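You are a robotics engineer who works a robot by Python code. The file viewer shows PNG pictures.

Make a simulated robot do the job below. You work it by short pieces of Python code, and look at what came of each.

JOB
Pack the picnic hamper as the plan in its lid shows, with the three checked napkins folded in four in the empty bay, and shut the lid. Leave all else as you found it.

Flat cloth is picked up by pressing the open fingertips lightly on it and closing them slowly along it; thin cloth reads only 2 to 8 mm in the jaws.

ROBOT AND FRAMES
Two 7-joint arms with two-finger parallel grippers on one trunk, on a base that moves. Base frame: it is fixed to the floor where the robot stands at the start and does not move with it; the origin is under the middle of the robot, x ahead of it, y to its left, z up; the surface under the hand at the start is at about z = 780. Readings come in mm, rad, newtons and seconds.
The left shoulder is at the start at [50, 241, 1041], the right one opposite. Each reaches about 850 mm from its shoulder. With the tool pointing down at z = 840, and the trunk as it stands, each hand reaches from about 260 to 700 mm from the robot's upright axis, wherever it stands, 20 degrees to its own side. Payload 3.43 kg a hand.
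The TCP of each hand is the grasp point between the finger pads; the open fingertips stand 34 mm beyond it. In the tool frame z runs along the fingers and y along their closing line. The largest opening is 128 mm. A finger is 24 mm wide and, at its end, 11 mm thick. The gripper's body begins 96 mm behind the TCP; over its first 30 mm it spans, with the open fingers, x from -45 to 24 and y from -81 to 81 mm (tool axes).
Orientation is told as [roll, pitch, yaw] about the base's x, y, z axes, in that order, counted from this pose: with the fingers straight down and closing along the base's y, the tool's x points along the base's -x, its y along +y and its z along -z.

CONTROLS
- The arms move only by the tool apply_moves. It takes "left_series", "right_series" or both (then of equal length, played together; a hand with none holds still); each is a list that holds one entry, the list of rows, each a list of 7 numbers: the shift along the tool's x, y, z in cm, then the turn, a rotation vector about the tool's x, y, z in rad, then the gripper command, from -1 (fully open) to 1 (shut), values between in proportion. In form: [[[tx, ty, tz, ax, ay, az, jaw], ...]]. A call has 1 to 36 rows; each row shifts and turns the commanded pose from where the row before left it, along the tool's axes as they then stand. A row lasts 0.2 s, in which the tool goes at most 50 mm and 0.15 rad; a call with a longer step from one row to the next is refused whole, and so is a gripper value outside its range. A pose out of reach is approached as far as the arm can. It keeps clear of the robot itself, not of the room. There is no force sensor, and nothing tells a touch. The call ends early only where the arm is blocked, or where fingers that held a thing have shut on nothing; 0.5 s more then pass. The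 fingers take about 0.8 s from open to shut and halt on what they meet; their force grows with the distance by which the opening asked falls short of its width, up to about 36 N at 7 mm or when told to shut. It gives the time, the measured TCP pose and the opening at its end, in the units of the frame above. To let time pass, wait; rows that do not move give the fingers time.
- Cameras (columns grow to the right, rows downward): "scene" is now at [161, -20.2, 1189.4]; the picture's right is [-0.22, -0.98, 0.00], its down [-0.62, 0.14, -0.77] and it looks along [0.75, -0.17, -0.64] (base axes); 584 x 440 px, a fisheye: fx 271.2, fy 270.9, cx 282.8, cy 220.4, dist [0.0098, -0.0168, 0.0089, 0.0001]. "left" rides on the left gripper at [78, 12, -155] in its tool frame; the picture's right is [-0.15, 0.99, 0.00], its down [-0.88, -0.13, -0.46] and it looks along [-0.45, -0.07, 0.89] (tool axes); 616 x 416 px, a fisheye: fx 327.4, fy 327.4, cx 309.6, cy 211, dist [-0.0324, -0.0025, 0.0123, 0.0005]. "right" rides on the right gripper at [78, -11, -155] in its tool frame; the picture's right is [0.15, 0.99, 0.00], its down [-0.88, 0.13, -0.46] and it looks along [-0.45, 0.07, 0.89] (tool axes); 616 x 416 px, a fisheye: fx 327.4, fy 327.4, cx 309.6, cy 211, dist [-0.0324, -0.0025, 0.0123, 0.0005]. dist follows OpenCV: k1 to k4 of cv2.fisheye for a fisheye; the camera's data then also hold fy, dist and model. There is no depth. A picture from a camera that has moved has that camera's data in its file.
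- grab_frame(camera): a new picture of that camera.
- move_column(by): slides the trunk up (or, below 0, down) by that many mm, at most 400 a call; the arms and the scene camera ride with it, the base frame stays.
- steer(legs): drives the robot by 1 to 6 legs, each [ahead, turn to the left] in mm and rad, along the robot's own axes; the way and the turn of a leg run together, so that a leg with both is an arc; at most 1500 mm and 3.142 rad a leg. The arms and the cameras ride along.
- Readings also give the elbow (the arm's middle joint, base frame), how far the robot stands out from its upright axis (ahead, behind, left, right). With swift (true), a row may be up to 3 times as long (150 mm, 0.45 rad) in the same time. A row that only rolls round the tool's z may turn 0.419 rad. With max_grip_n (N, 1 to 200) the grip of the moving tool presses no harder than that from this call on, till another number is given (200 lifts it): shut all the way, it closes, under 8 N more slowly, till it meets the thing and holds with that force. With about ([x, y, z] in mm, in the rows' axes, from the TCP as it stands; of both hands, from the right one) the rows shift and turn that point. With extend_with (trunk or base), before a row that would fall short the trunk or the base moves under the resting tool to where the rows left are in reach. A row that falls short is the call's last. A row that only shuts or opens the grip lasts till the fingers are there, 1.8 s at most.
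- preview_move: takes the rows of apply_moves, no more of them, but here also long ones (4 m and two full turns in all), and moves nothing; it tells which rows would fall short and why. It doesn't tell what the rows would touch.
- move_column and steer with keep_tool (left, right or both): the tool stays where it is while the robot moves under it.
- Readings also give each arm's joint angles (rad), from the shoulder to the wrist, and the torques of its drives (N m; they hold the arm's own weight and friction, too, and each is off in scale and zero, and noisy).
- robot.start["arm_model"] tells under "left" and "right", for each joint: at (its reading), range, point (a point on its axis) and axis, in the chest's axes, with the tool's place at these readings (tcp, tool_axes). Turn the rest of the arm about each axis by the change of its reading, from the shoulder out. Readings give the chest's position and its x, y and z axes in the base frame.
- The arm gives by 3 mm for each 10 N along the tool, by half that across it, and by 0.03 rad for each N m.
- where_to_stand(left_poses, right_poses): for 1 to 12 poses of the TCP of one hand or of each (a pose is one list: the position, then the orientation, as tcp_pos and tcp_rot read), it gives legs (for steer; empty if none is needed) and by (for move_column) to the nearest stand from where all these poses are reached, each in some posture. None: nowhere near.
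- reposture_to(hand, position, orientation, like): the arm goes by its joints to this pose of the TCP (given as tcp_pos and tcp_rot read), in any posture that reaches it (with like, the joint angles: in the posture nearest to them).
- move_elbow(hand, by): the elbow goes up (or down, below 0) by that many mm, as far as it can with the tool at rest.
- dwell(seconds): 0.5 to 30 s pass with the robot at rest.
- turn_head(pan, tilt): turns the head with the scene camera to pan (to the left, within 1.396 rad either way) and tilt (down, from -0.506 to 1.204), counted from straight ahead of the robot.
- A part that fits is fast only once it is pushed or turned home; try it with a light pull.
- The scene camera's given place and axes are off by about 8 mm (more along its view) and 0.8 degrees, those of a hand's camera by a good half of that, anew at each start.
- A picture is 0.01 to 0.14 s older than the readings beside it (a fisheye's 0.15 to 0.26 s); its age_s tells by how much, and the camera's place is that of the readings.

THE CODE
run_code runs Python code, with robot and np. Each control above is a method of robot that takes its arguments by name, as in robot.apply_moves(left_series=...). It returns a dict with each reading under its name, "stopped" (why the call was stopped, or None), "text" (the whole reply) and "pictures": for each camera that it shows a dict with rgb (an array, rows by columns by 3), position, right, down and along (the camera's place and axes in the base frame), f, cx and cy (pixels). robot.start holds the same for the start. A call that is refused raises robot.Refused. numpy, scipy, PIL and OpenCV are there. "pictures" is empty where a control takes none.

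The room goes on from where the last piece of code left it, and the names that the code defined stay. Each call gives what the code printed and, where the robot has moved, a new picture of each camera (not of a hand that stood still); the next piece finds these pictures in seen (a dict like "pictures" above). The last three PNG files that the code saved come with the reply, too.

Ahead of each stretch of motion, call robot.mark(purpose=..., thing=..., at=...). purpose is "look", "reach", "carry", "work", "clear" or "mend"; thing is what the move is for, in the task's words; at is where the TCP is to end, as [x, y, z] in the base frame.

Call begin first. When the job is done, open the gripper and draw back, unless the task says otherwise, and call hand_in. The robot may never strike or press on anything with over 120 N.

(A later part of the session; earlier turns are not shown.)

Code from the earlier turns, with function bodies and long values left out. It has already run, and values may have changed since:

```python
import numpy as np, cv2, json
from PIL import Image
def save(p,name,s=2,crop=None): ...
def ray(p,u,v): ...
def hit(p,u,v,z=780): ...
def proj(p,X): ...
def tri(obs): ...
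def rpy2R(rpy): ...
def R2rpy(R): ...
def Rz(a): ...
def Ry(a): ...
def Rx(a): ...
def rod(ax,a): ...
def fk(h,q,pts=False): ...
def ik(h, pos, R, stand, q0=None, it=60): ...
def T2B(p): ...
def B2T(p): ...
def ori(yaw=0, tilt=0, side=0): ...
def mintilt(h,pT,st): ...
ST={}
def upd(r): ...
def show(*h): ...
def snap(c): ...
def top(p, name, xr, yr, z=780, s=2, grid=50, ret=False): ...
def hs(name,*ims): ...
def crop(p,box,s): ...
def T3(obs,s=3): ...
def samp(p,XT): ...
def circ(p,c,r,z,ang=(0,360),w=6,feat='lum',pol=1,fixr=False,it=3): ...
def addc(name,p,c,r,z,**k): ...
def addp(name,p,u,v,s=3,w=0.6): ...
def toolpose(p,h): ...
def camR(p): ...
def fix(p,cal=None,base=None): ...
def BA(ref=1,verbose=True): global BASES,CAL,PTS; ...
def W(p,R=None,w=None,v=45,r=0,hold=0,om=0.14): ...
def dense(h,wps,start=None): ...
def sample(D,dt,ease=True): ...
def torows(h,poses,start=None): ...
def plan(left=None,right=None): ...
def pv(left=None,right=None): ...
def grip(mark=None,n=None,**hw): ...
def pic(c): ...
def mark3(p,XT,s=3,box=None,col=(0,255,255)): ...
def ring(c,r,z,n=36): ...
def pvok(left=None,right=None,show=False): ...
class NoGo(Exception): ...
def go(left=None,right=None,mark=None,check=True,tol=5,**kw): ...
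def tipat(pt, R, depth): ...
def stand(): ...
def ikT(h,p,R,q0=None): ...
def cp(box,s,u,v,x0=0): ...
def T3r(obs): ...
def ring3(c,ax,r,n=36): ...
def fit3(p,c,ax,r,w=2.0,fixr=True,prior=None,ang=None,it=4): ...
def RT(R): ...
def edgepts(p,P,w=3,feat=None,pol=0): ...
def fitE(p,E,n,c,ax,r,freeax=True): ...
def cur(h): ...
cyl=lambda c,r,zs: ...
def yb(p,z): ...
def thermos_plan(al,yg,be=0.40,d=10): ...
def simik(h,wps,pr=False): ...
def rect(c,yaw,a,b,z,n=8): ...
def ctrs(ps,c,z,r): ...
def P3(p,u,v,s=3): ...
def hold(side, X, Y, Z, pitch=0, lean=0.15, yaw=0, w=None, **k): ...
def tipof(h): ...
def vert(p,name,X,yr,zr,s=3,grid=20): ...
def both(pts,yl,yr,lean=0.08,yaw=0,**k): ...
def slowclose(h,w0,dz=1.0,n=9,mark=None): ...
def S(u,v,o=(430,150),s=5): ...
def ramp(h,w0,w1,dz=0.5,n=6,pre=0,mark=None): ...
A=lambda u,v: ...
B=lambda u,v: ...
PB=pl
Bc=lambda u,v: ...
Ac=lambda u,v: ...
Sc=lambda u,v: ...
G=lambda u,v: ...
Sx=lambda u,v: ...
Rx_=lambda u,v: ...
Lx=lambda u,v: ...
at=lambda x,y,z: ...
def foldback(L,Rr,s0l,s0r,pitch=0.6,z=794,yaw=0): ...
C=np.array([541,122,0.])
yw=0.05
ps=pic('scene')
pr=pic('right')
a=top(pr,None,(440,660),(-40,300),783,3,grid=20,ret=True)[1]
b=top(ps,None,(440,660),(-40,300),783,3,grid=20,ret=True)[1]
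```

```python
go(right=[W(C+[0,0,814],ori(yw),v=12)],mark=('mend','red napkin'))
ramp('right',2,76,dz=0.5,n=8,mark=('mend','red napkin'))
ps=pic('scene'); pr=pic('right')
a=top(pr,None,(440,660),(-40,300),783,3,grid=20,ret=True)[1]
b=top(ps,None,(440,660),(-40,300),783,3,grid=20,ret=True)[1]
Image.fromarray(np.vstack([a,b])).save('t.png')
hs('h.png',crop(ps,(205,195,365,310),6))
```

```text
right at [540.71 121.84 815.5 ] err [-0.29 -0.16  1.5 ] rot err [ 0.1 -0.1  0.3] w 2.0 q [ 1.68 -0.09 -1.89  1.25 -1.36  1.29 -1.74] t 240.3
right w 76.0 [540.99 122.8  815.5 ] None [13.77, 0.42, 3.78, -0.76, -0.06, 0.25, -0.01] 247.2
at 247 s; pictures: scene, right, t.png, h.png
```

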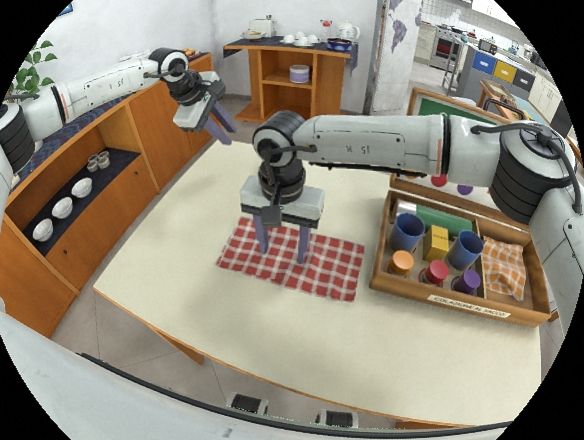

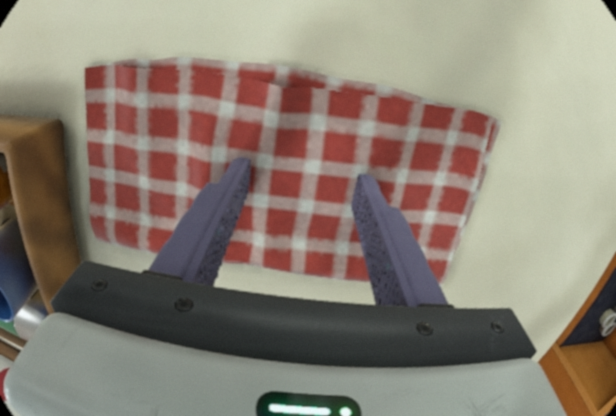

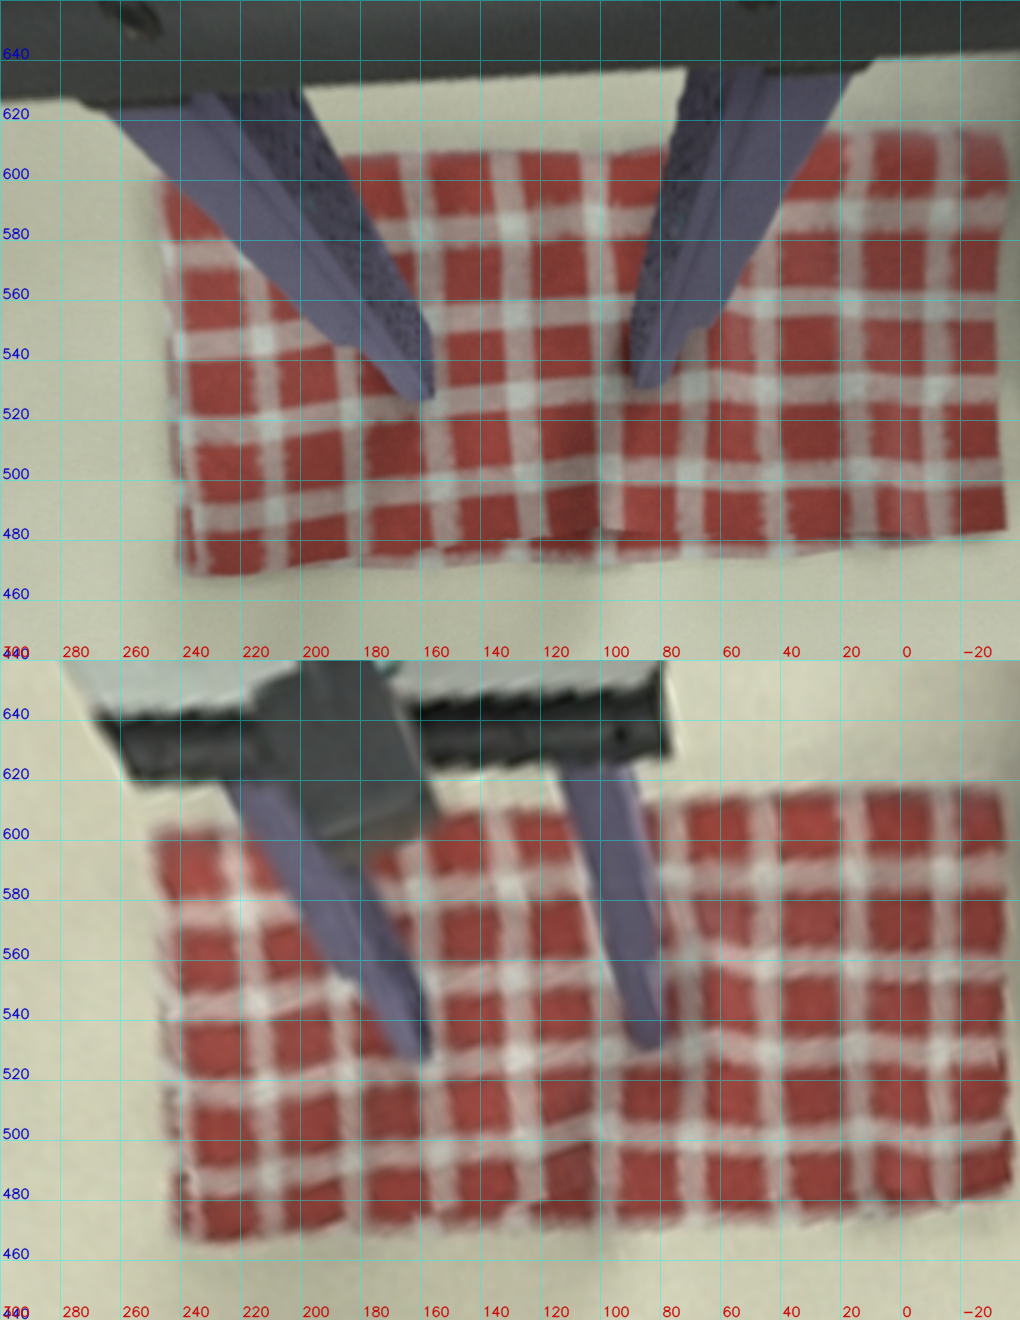

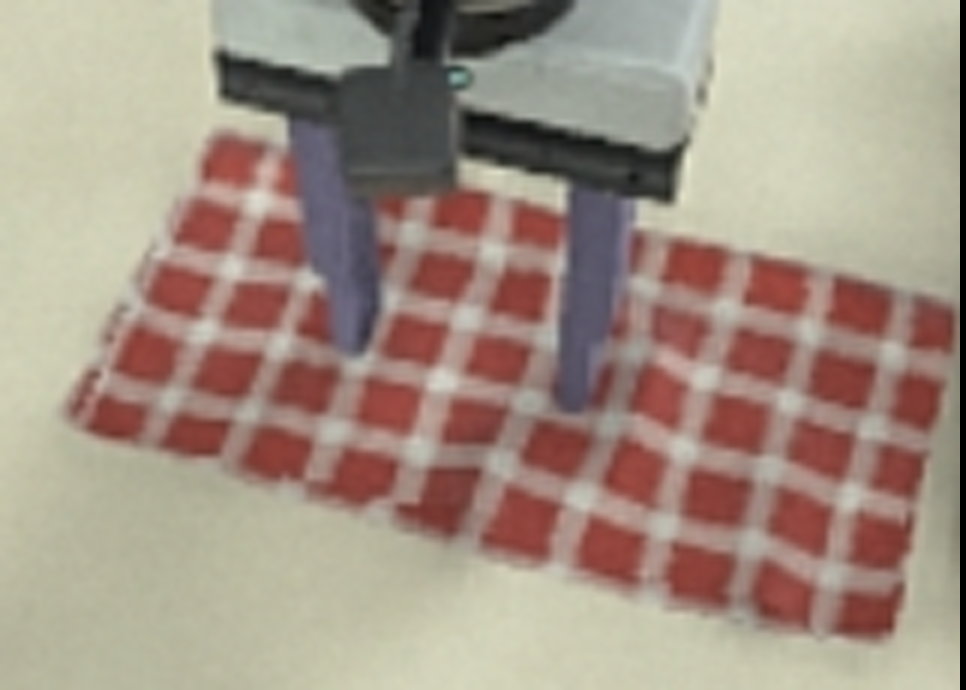

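```python
C=np.array([543,106,0.])
go(right=[W((541,122.5,826),ori(yw),v=12,r=4),W(C+[0,0,826],ori(yw),v=12,r=4),W(C+[0,0,814.7],ori(yw),v=8)],mark=('mend','red napkin'))
print(ST['right_joint torques'])
slowclose('right',76,dz=1.2,n=10,mark=('work','red napkin'))
ps=pic('scene'); pr=pic('right')
a=top(pr,None,(440,660),(-40,300),783,3,grid=20,ret=True)[1]
b=top(ps,None,(440,660),(-40,300),783,3,grid=20,ret=True)[1]
Image.fromarray(np.vstack([a,b])).save('t.png')
hs('h.png',crop(ps,(205,195,365,310),6))
```

```text
right at [542.27 104.95 815.4 ] err [-0.73 -1.05  0.7 ] rot err [ 0.1 -0.2 -0.4] w 76.0 q [ 1.69 -0.04 -1.9   1.31 -1.37  1.28 -1.72] t 248.5
[12.45, -0.4, 3.67, -0.53, 0.04, -0.08, 0.0]
right w 8.2 [543.02 106.23 815.9 ] None [10.95, 0.15, 2.57, 0.2, 0.15, 0.24, -0.04] 256.1
at 256 s; pictures: scene, right, t.png, h.png
```

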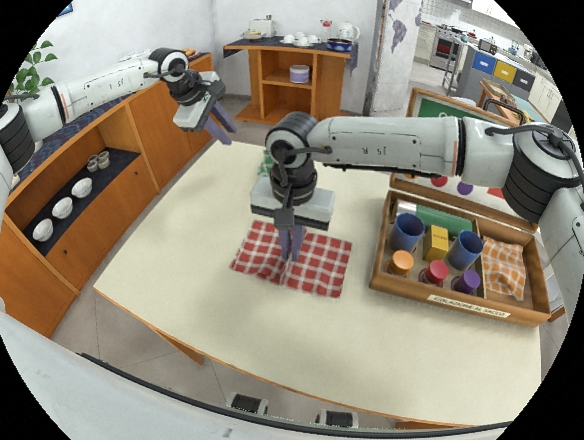

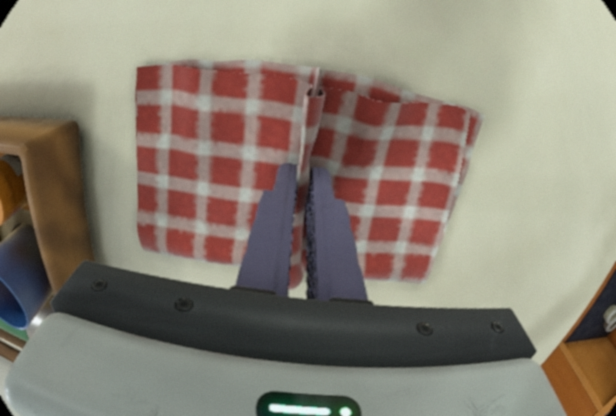

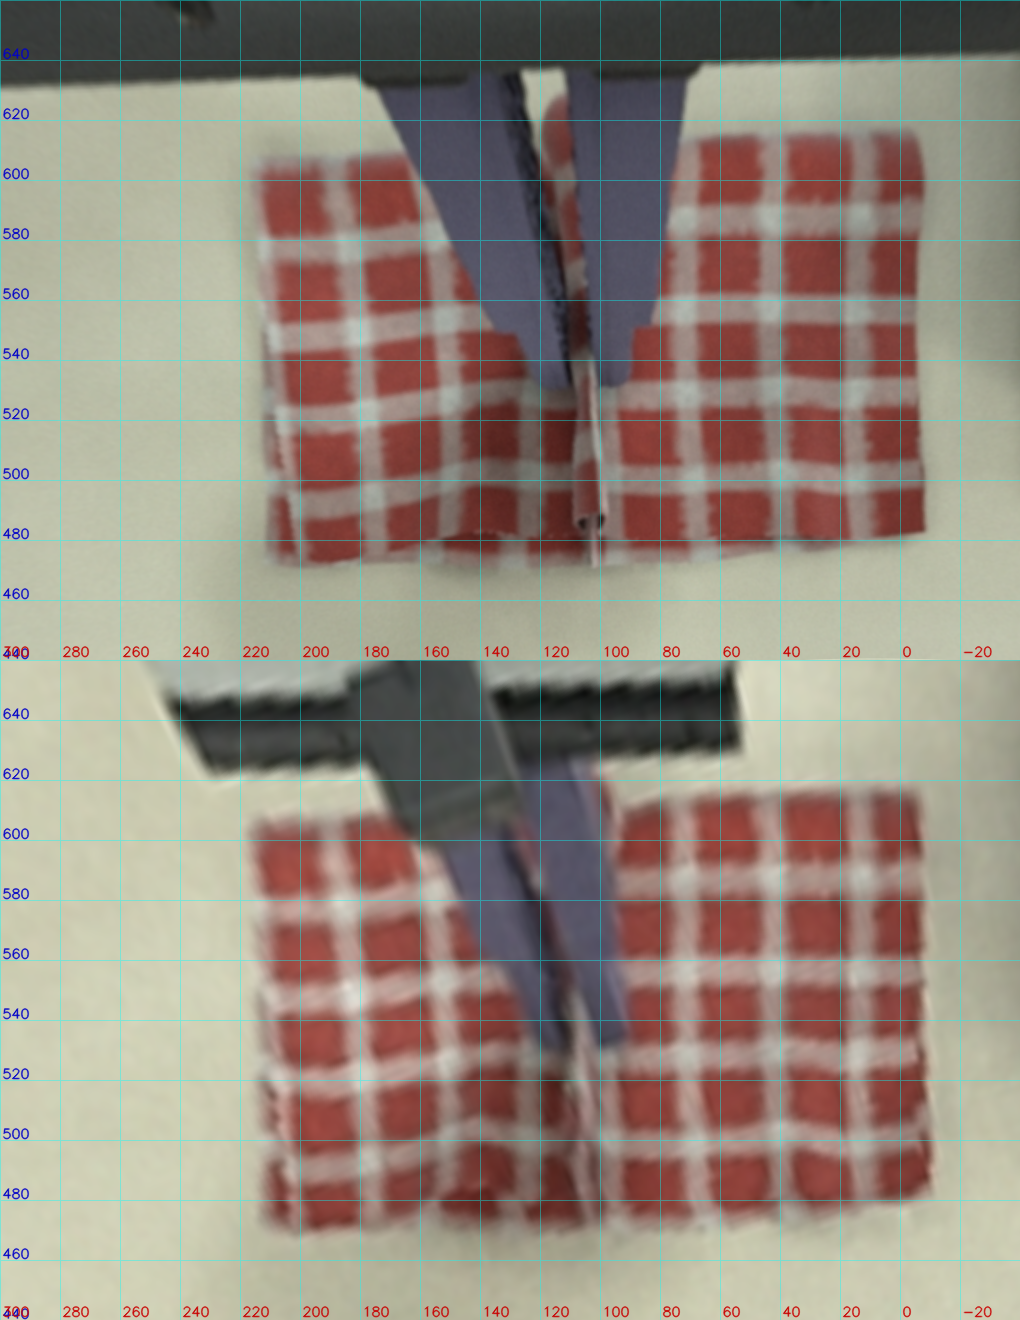

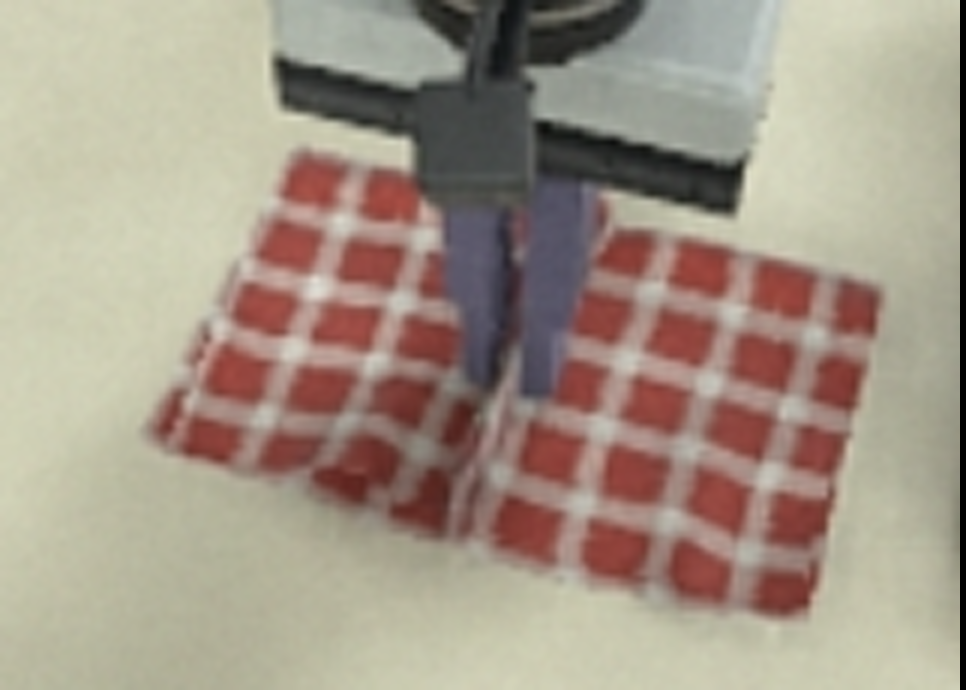

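```python
rw=[W(C+[0,0,880],ori(yw),v=15,r=10),W(C+[0,-5,965],ori(yw),v=20,r=30),W((548,-10,1055),ori(-0.55),r=60,v=30),
    hold(-1,570,-290,1025,pitch=0.0,lean=0.0,yaw=0.15,r=60,v=35),
    hold(-1,572,-392,985,pitch=-0.05,lean=0.0,v=20)]
print(simik('right',rw))
go(right=rw,mark=('carry','red napkin'))
```

```text
(np.float64(0.1), array([0.65, 0.37, 0.57, 0.76, 1.5 , 0.14, 1.23]))
right at [ 575.9  -392.26 1017.3 ] err [ 2.2  -0.26 -1.66] rot err [-0.6  0.4  0.3] w 3.1 q [ 2.3   1.23 -2.    1.65 -1.3   1.87 -1.01] t 262.1
at 262 s; pictures: scene, right
```

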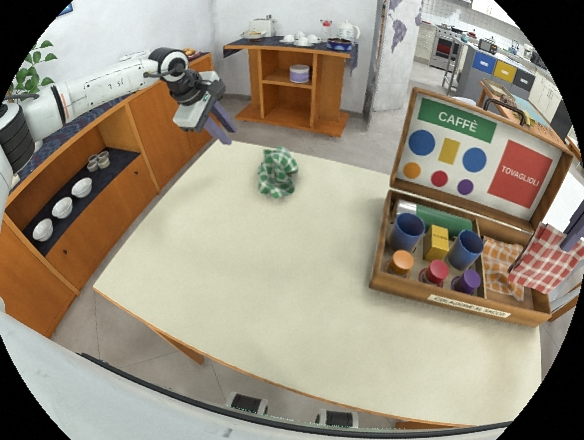

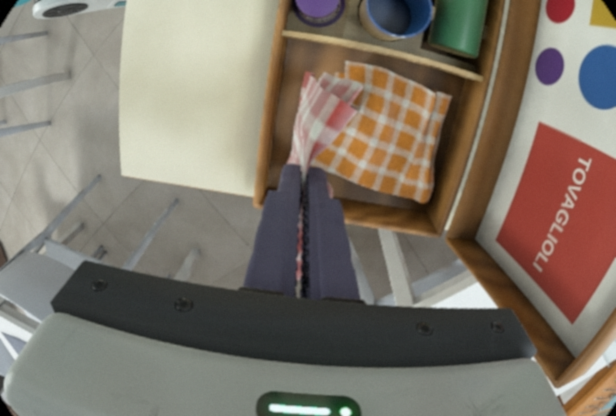

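```python
ps=pic('scene'); pr=pic('right')
hs('h.png',crop(ps,(430,170,584,340),6))
save(pr,'r.png',2)
```

```text
at 264 s; pictures: h.png, r.png
```

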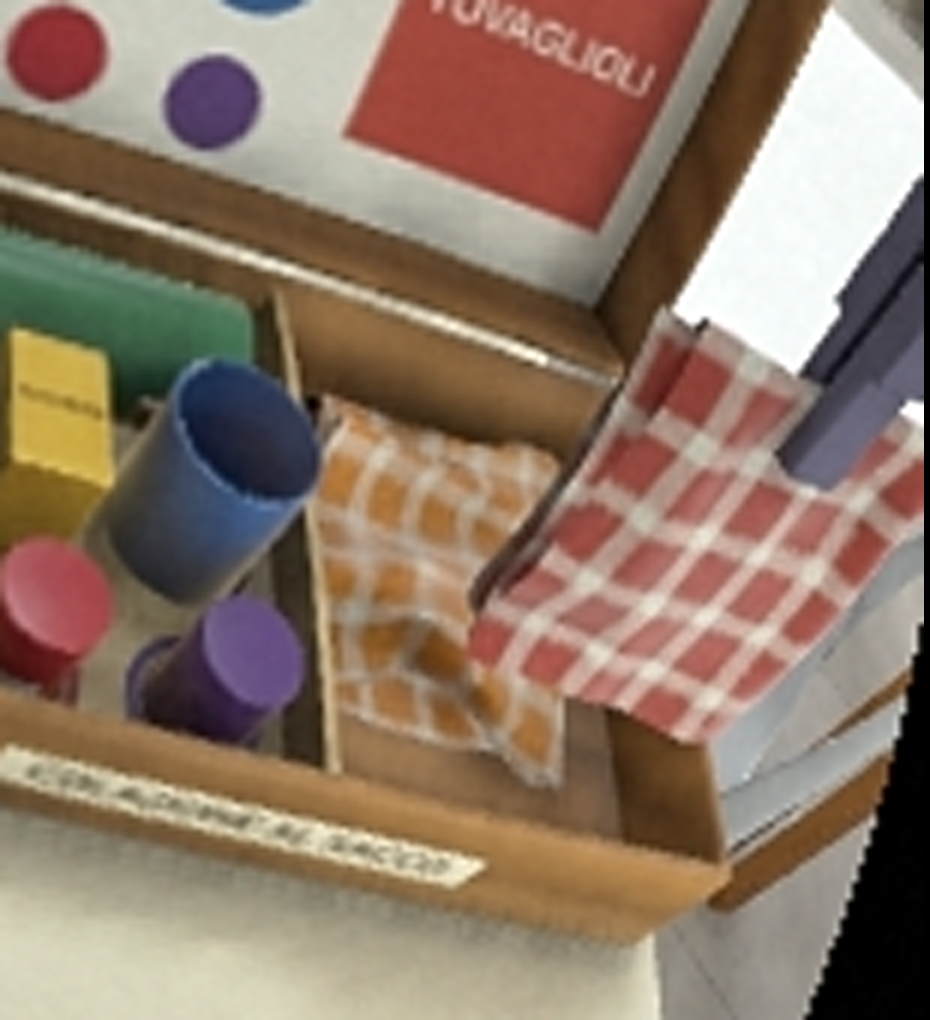

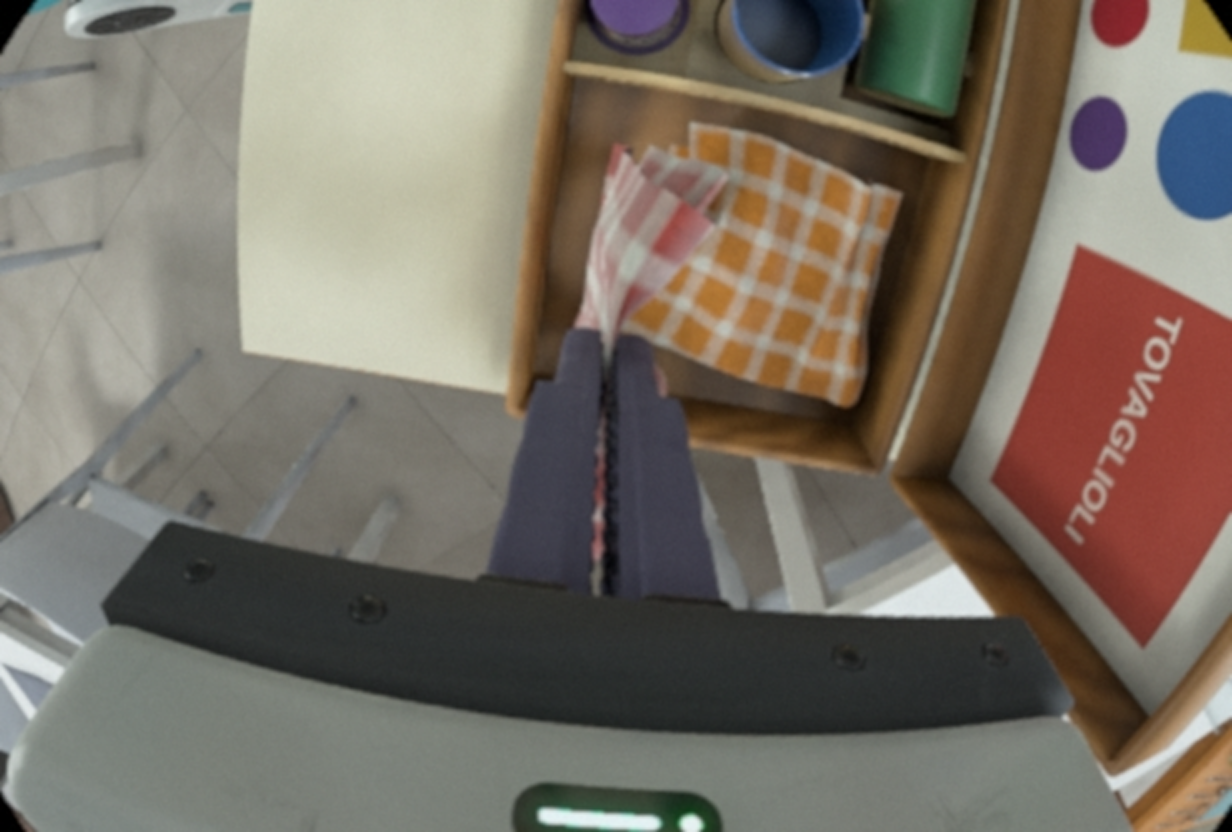

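```python
Q=lambda u,v:S(u,v,(430,170),6); H=lambda u,v:S(u,v,(0,0),2)
print(T3r([(ps,*Q(472,645)),(pr,*H(614,147))]),T3r([(ps,*Q(474,600)),(pr,*H(650,150))]),T3r([(ps,*Q(665,310)),(pr,*H(728,177))]),T3r([(ps,*Q(705,320)),(pr,*H(712,225))]))
print(tipof('right'), B2T(hit(ps,*Q(695,742),875)))
top(pr,'t.png',(520,770),(-500,-280),797,4,grid=20)
```

```text
(array([ 562.21, -330.7 ,  873.91]), [1.2, 1.2]) (array([ 577.55, -329.91,  878.37]), [0.2, 0.2]) (array([ 598.23, -326.62,  997.21]), [0.0, 0.0]) (array([ 595.81, -340.12, 1001.16]), [0.4, 0.4])
[ 573.93 -392.58  983.36] [ 547.97 -439.33  875.  ]
at 264 s; pictures: t.png
```

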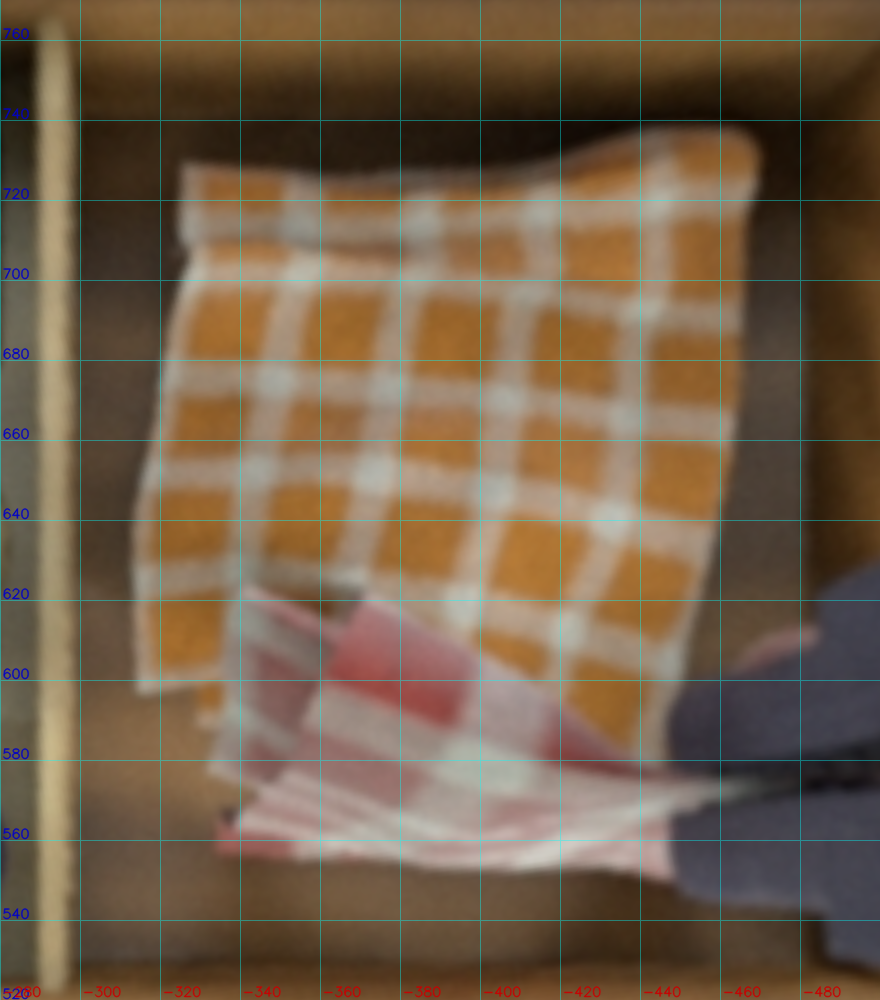

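```python
rw=[hold(-1,562,-390,915,pitch=-0.2,lean=0,v=20,r=8),hold(-1,566,-390,892,pitch=-0.3,lean=0,v=12,r=6),
    hold(-1,606,-390,885,pitch=-0.3,lean=0,v=14,r=12),hold(-1,644,-390,856,pitch=-0.28,lean=0,v=14)]
go(right=rw,mark=('carry','red napkin'))
ps=pic('scene'); pr=pic('right')
hs('h.png',crop(ps,(450,200,584,330),7))
save(pr,'r.png',2)
```

```text
right at [ 654.22 -388.88  888.9 ] err [0.82 1.12 0.22] rot err [ 0.1 -0.   0. ] w 3.1 q [ 1.87  0.89 -2.08  1.09 -1.2   1.69 -1.29] t 267.1
at 267 s; pictures: scene, right, h.png, r.png
```

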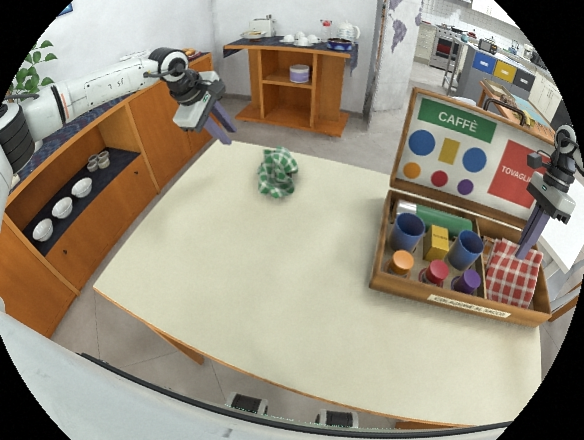

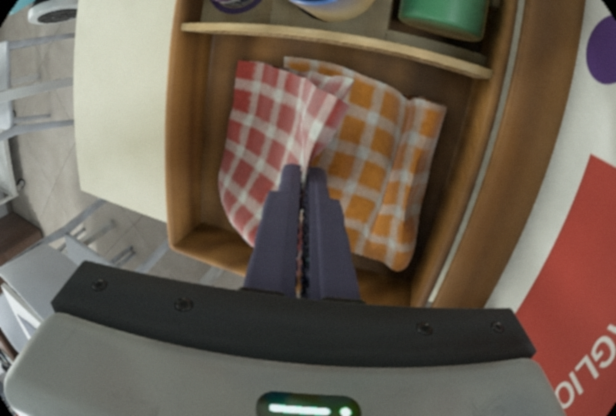

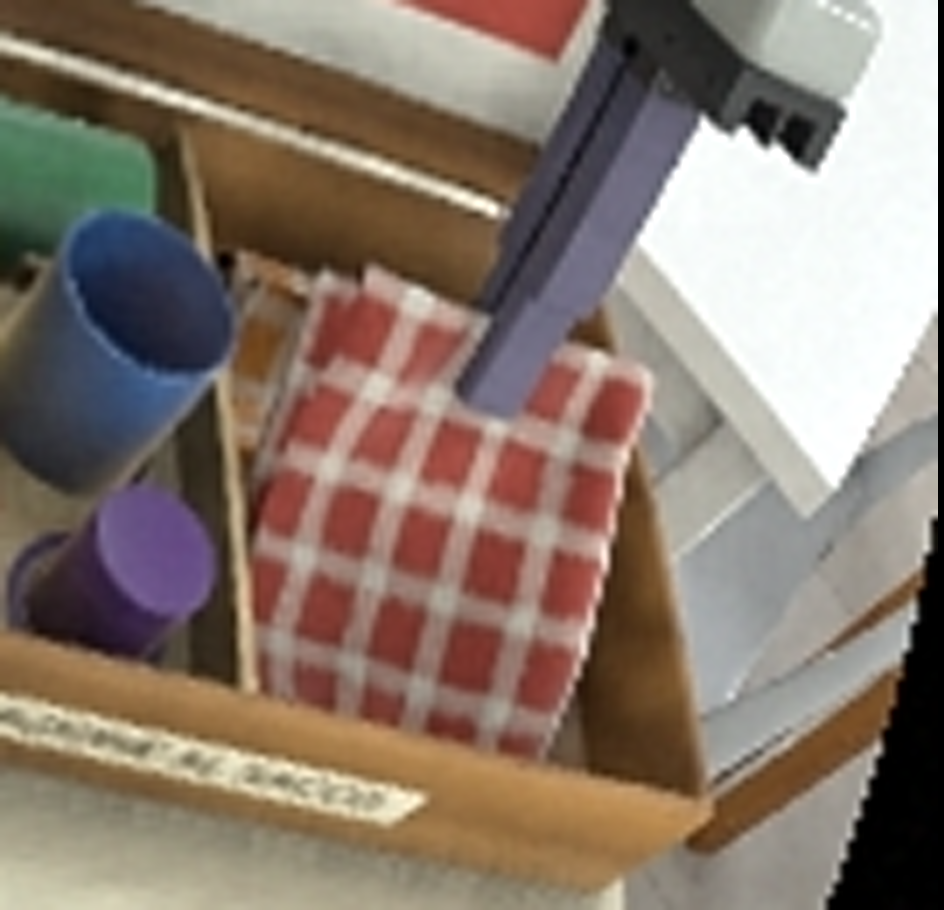

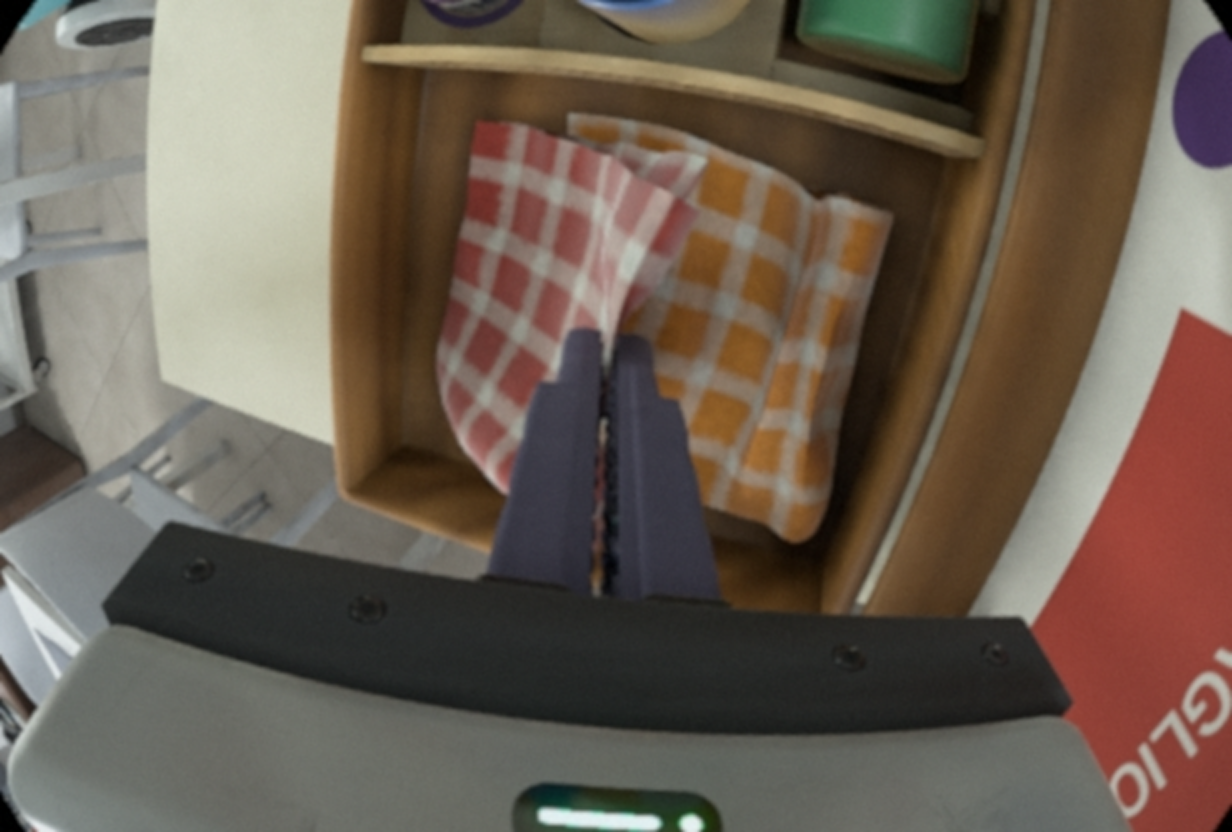

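```python
rw=[hold(-1,663,-390,834,pitch=-0.32,lean=0,v=12,r=8),hold(-1,670,-390,815,pitch=-0.36,lean=0,v=10)]
go(right=rw,mark=('carry','red napkin'))
print(ST['right_joint torques'])
ps=pic('scene'); pr=pic('right')
hs('h.png',crop(ps,(450,200,584,330),7))
save(pr,'r.png',2)
```

```text
right at [ 681.7  -389.44  847.  ] err [-0.28  0.56  0.18] rot err [-0.2 -0.3 -0.1] w 3.1 q [ 1.68  0.69 -2.06  0.7  -1.15  1.73 -1.46] t 268.8
[16.99, -0.59, 3.17, -1.33, -0.02, 0.37, 0.05]
at 269 s; pictures: scene, right, h.png, r.png
```

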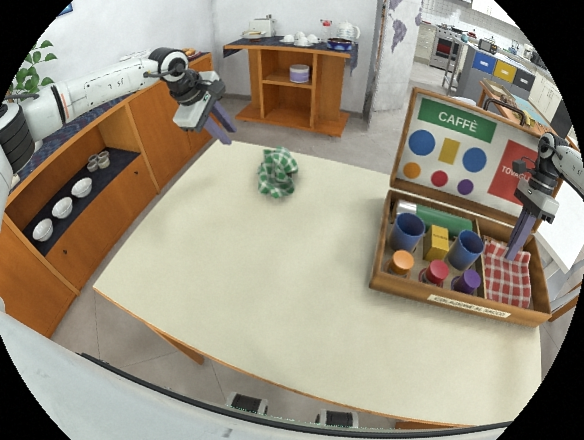

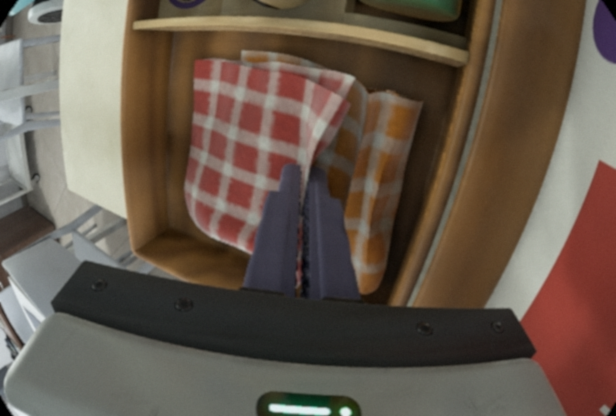

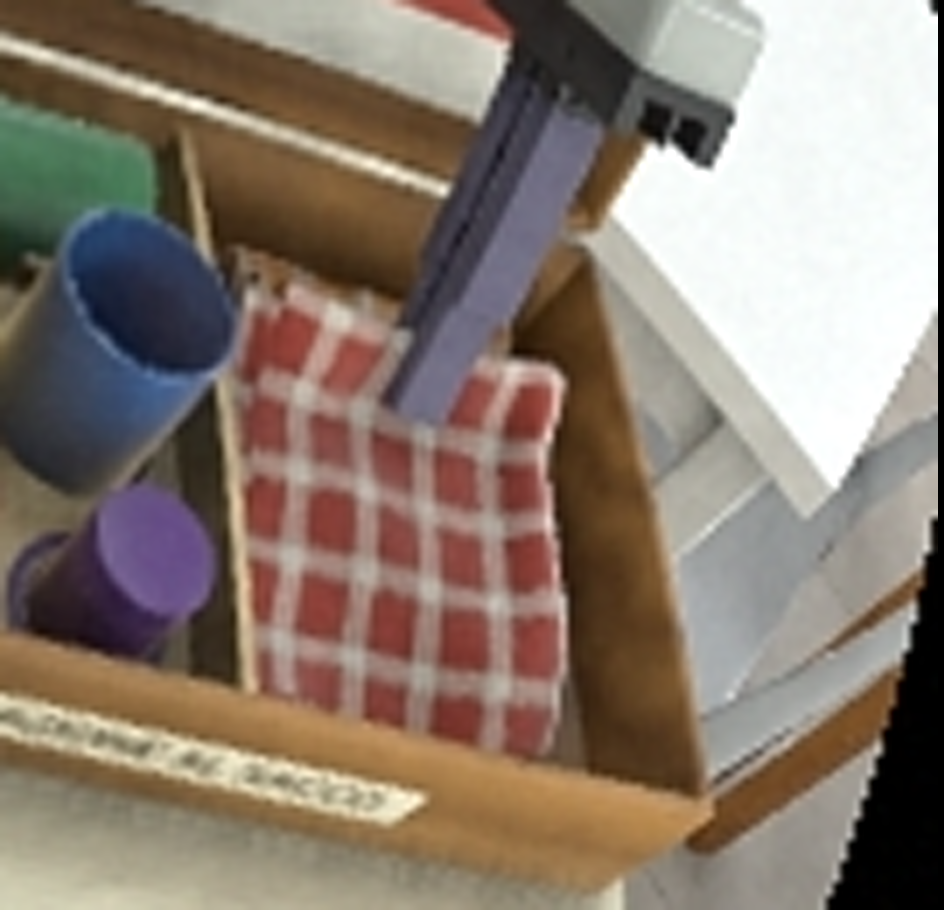

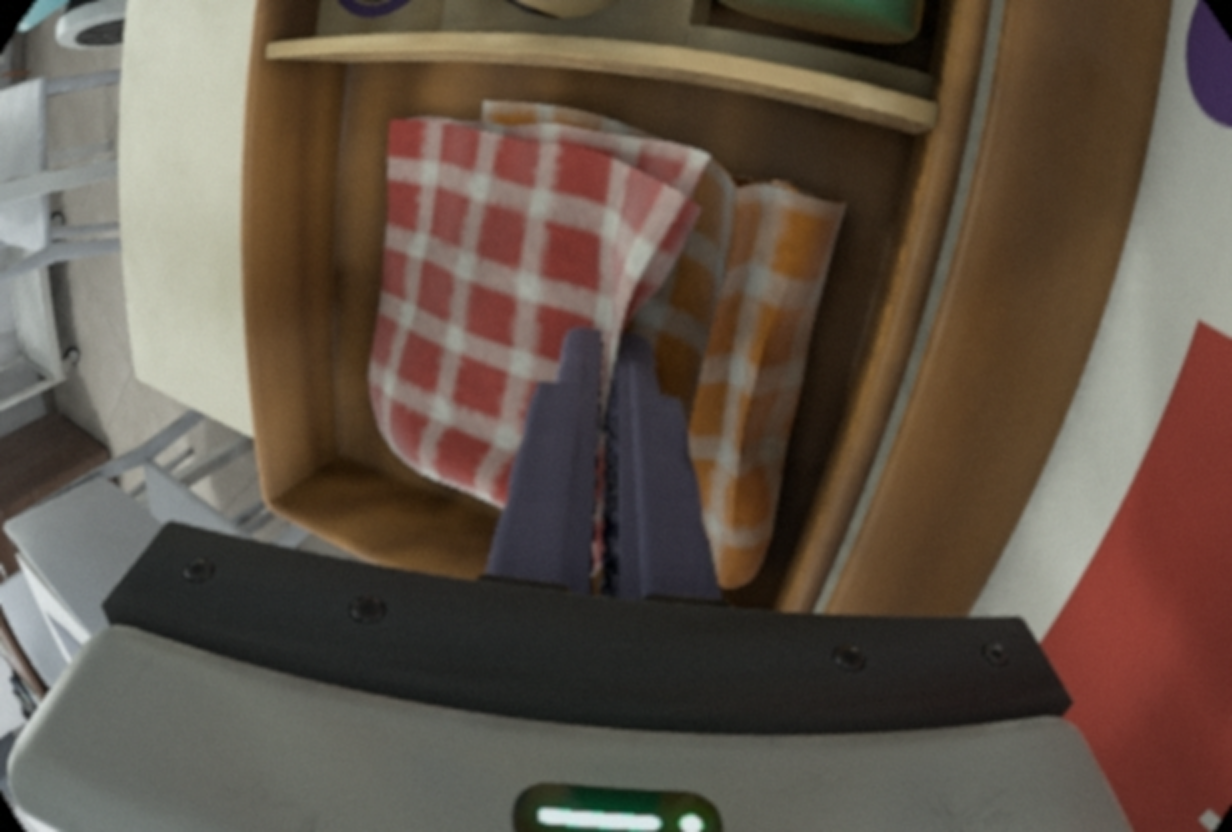

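```python
grip(right=22,mark=('clear','red napkin'))
go(right=[hold(-1,688,-390,848,pitch=-0.2,lean=0,v=15,r=12),hold(-1,670,-385,885,pitch=-0.05,lean=0,v=20,r=15),hold(-1,630,-380,915,pitch=0.05,lean=0.05,v=25,w=30)],mark=('clear','red napkin'))
ps=pic('scene'); pr=pic('right')
hs('h.png',crop(ps,(465,220,560,320),9))
save(pr,'r.png',2)
top(pr,'t.png',(520,770),(-500,-280),803,4,grid=20)
```

```text
right grip 21.8 [ 682.02 -390.41  847.1 ] None
right at [ 628.48 -381.32  949.8 ] err [0.18 0.38 0.88] rot err [ 0.2 -0.   0.2] w 30.0 q [ 2.17  1.21 -2.08  1.61 -1.34  1.56 -1.07] t 271.5
at 272 s; pictures: scene, right, h.png, r.png, t.png
```

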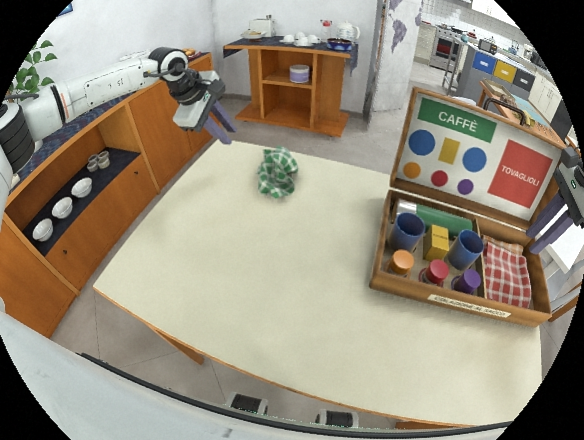

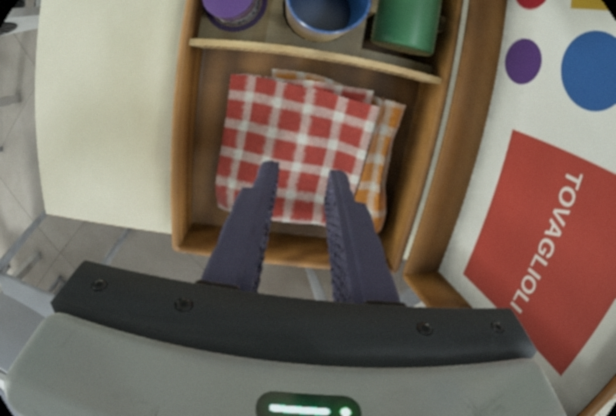

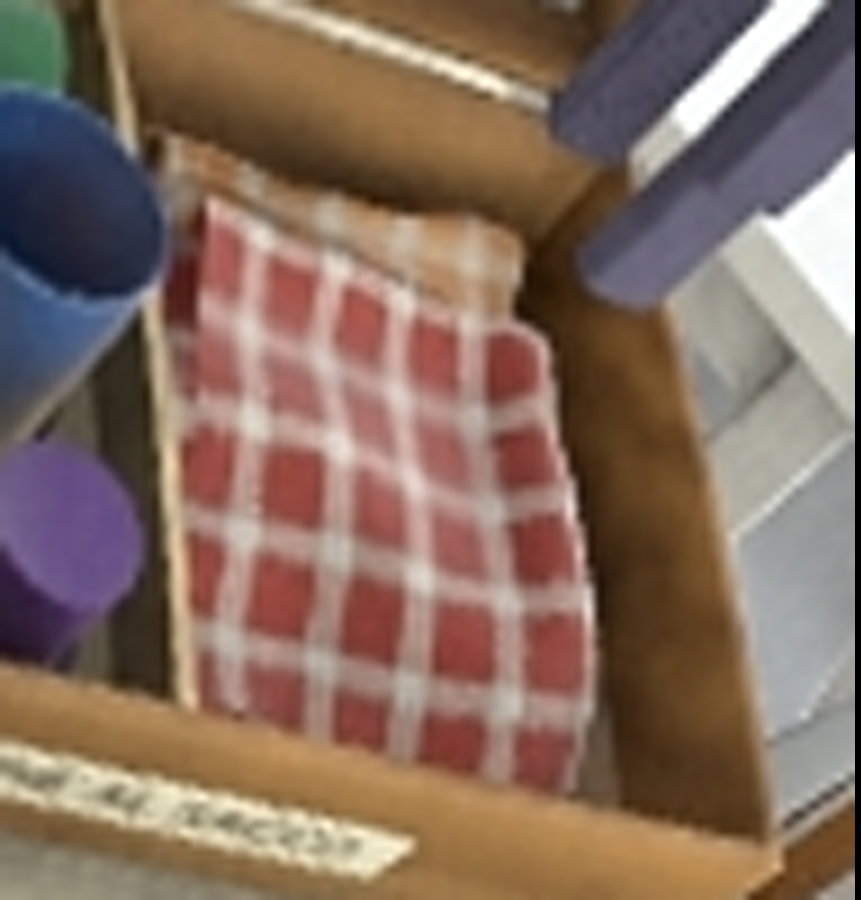

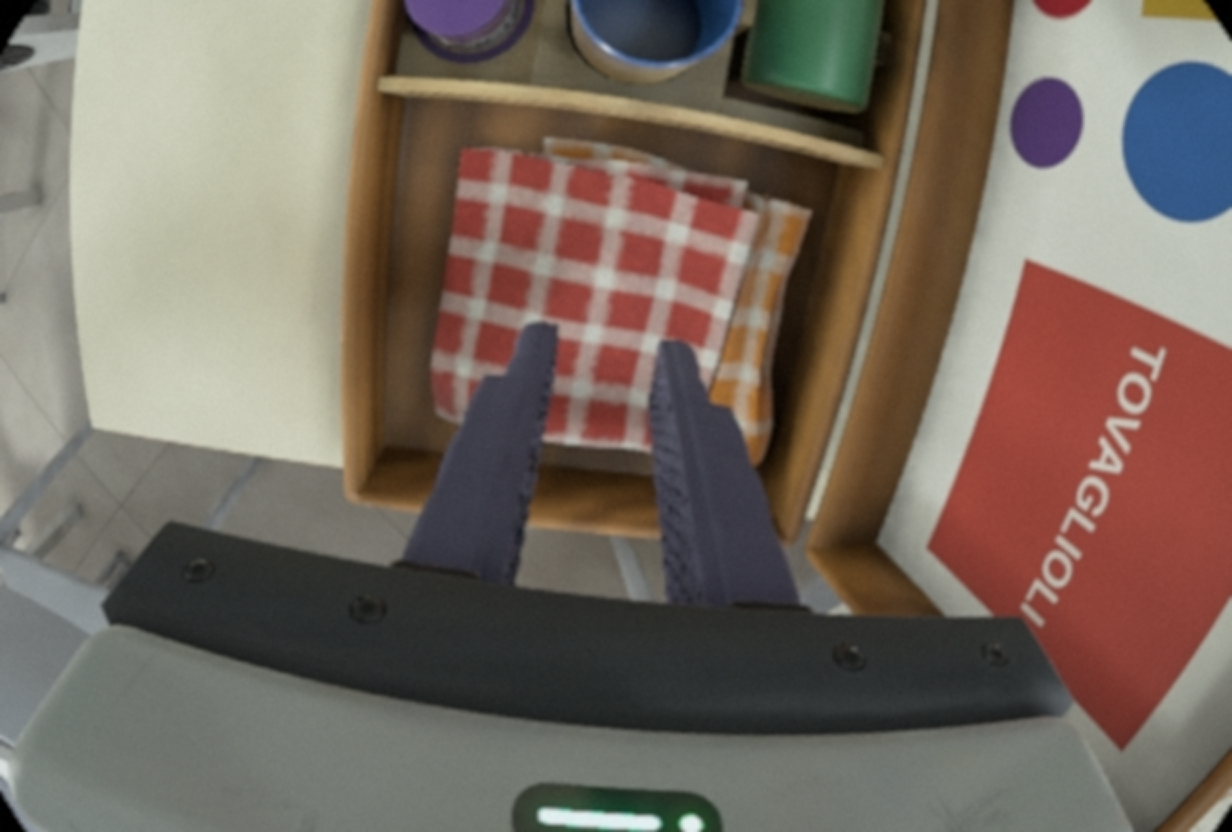

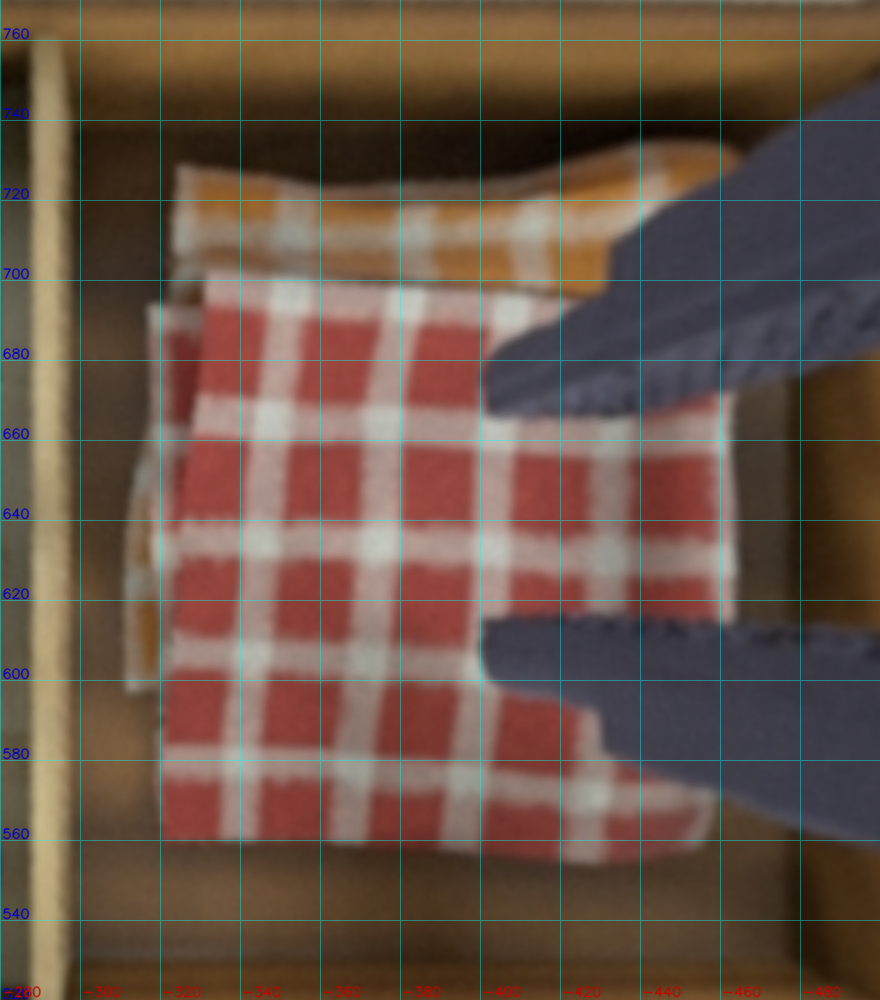

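```python
pl=pic('left'); PC=pl; ps=pic('scene')
hs('l.png',crop(PC,(235,0,425,120),6))
hs('h.png',crop(ps,(248,138,308,206),14))
a=top(PC,None,(730,890),(170,320),800,4,grid=20,ret=True)[1]; b=top(PB,None,(730,890),(170,320),800,4,grid=20,ret=True)[1]
Image.fromarray(np.hstack([a,b])).save('t.png')
```

```text
at 272 s; pictures: l.png, h.png, t.png
```

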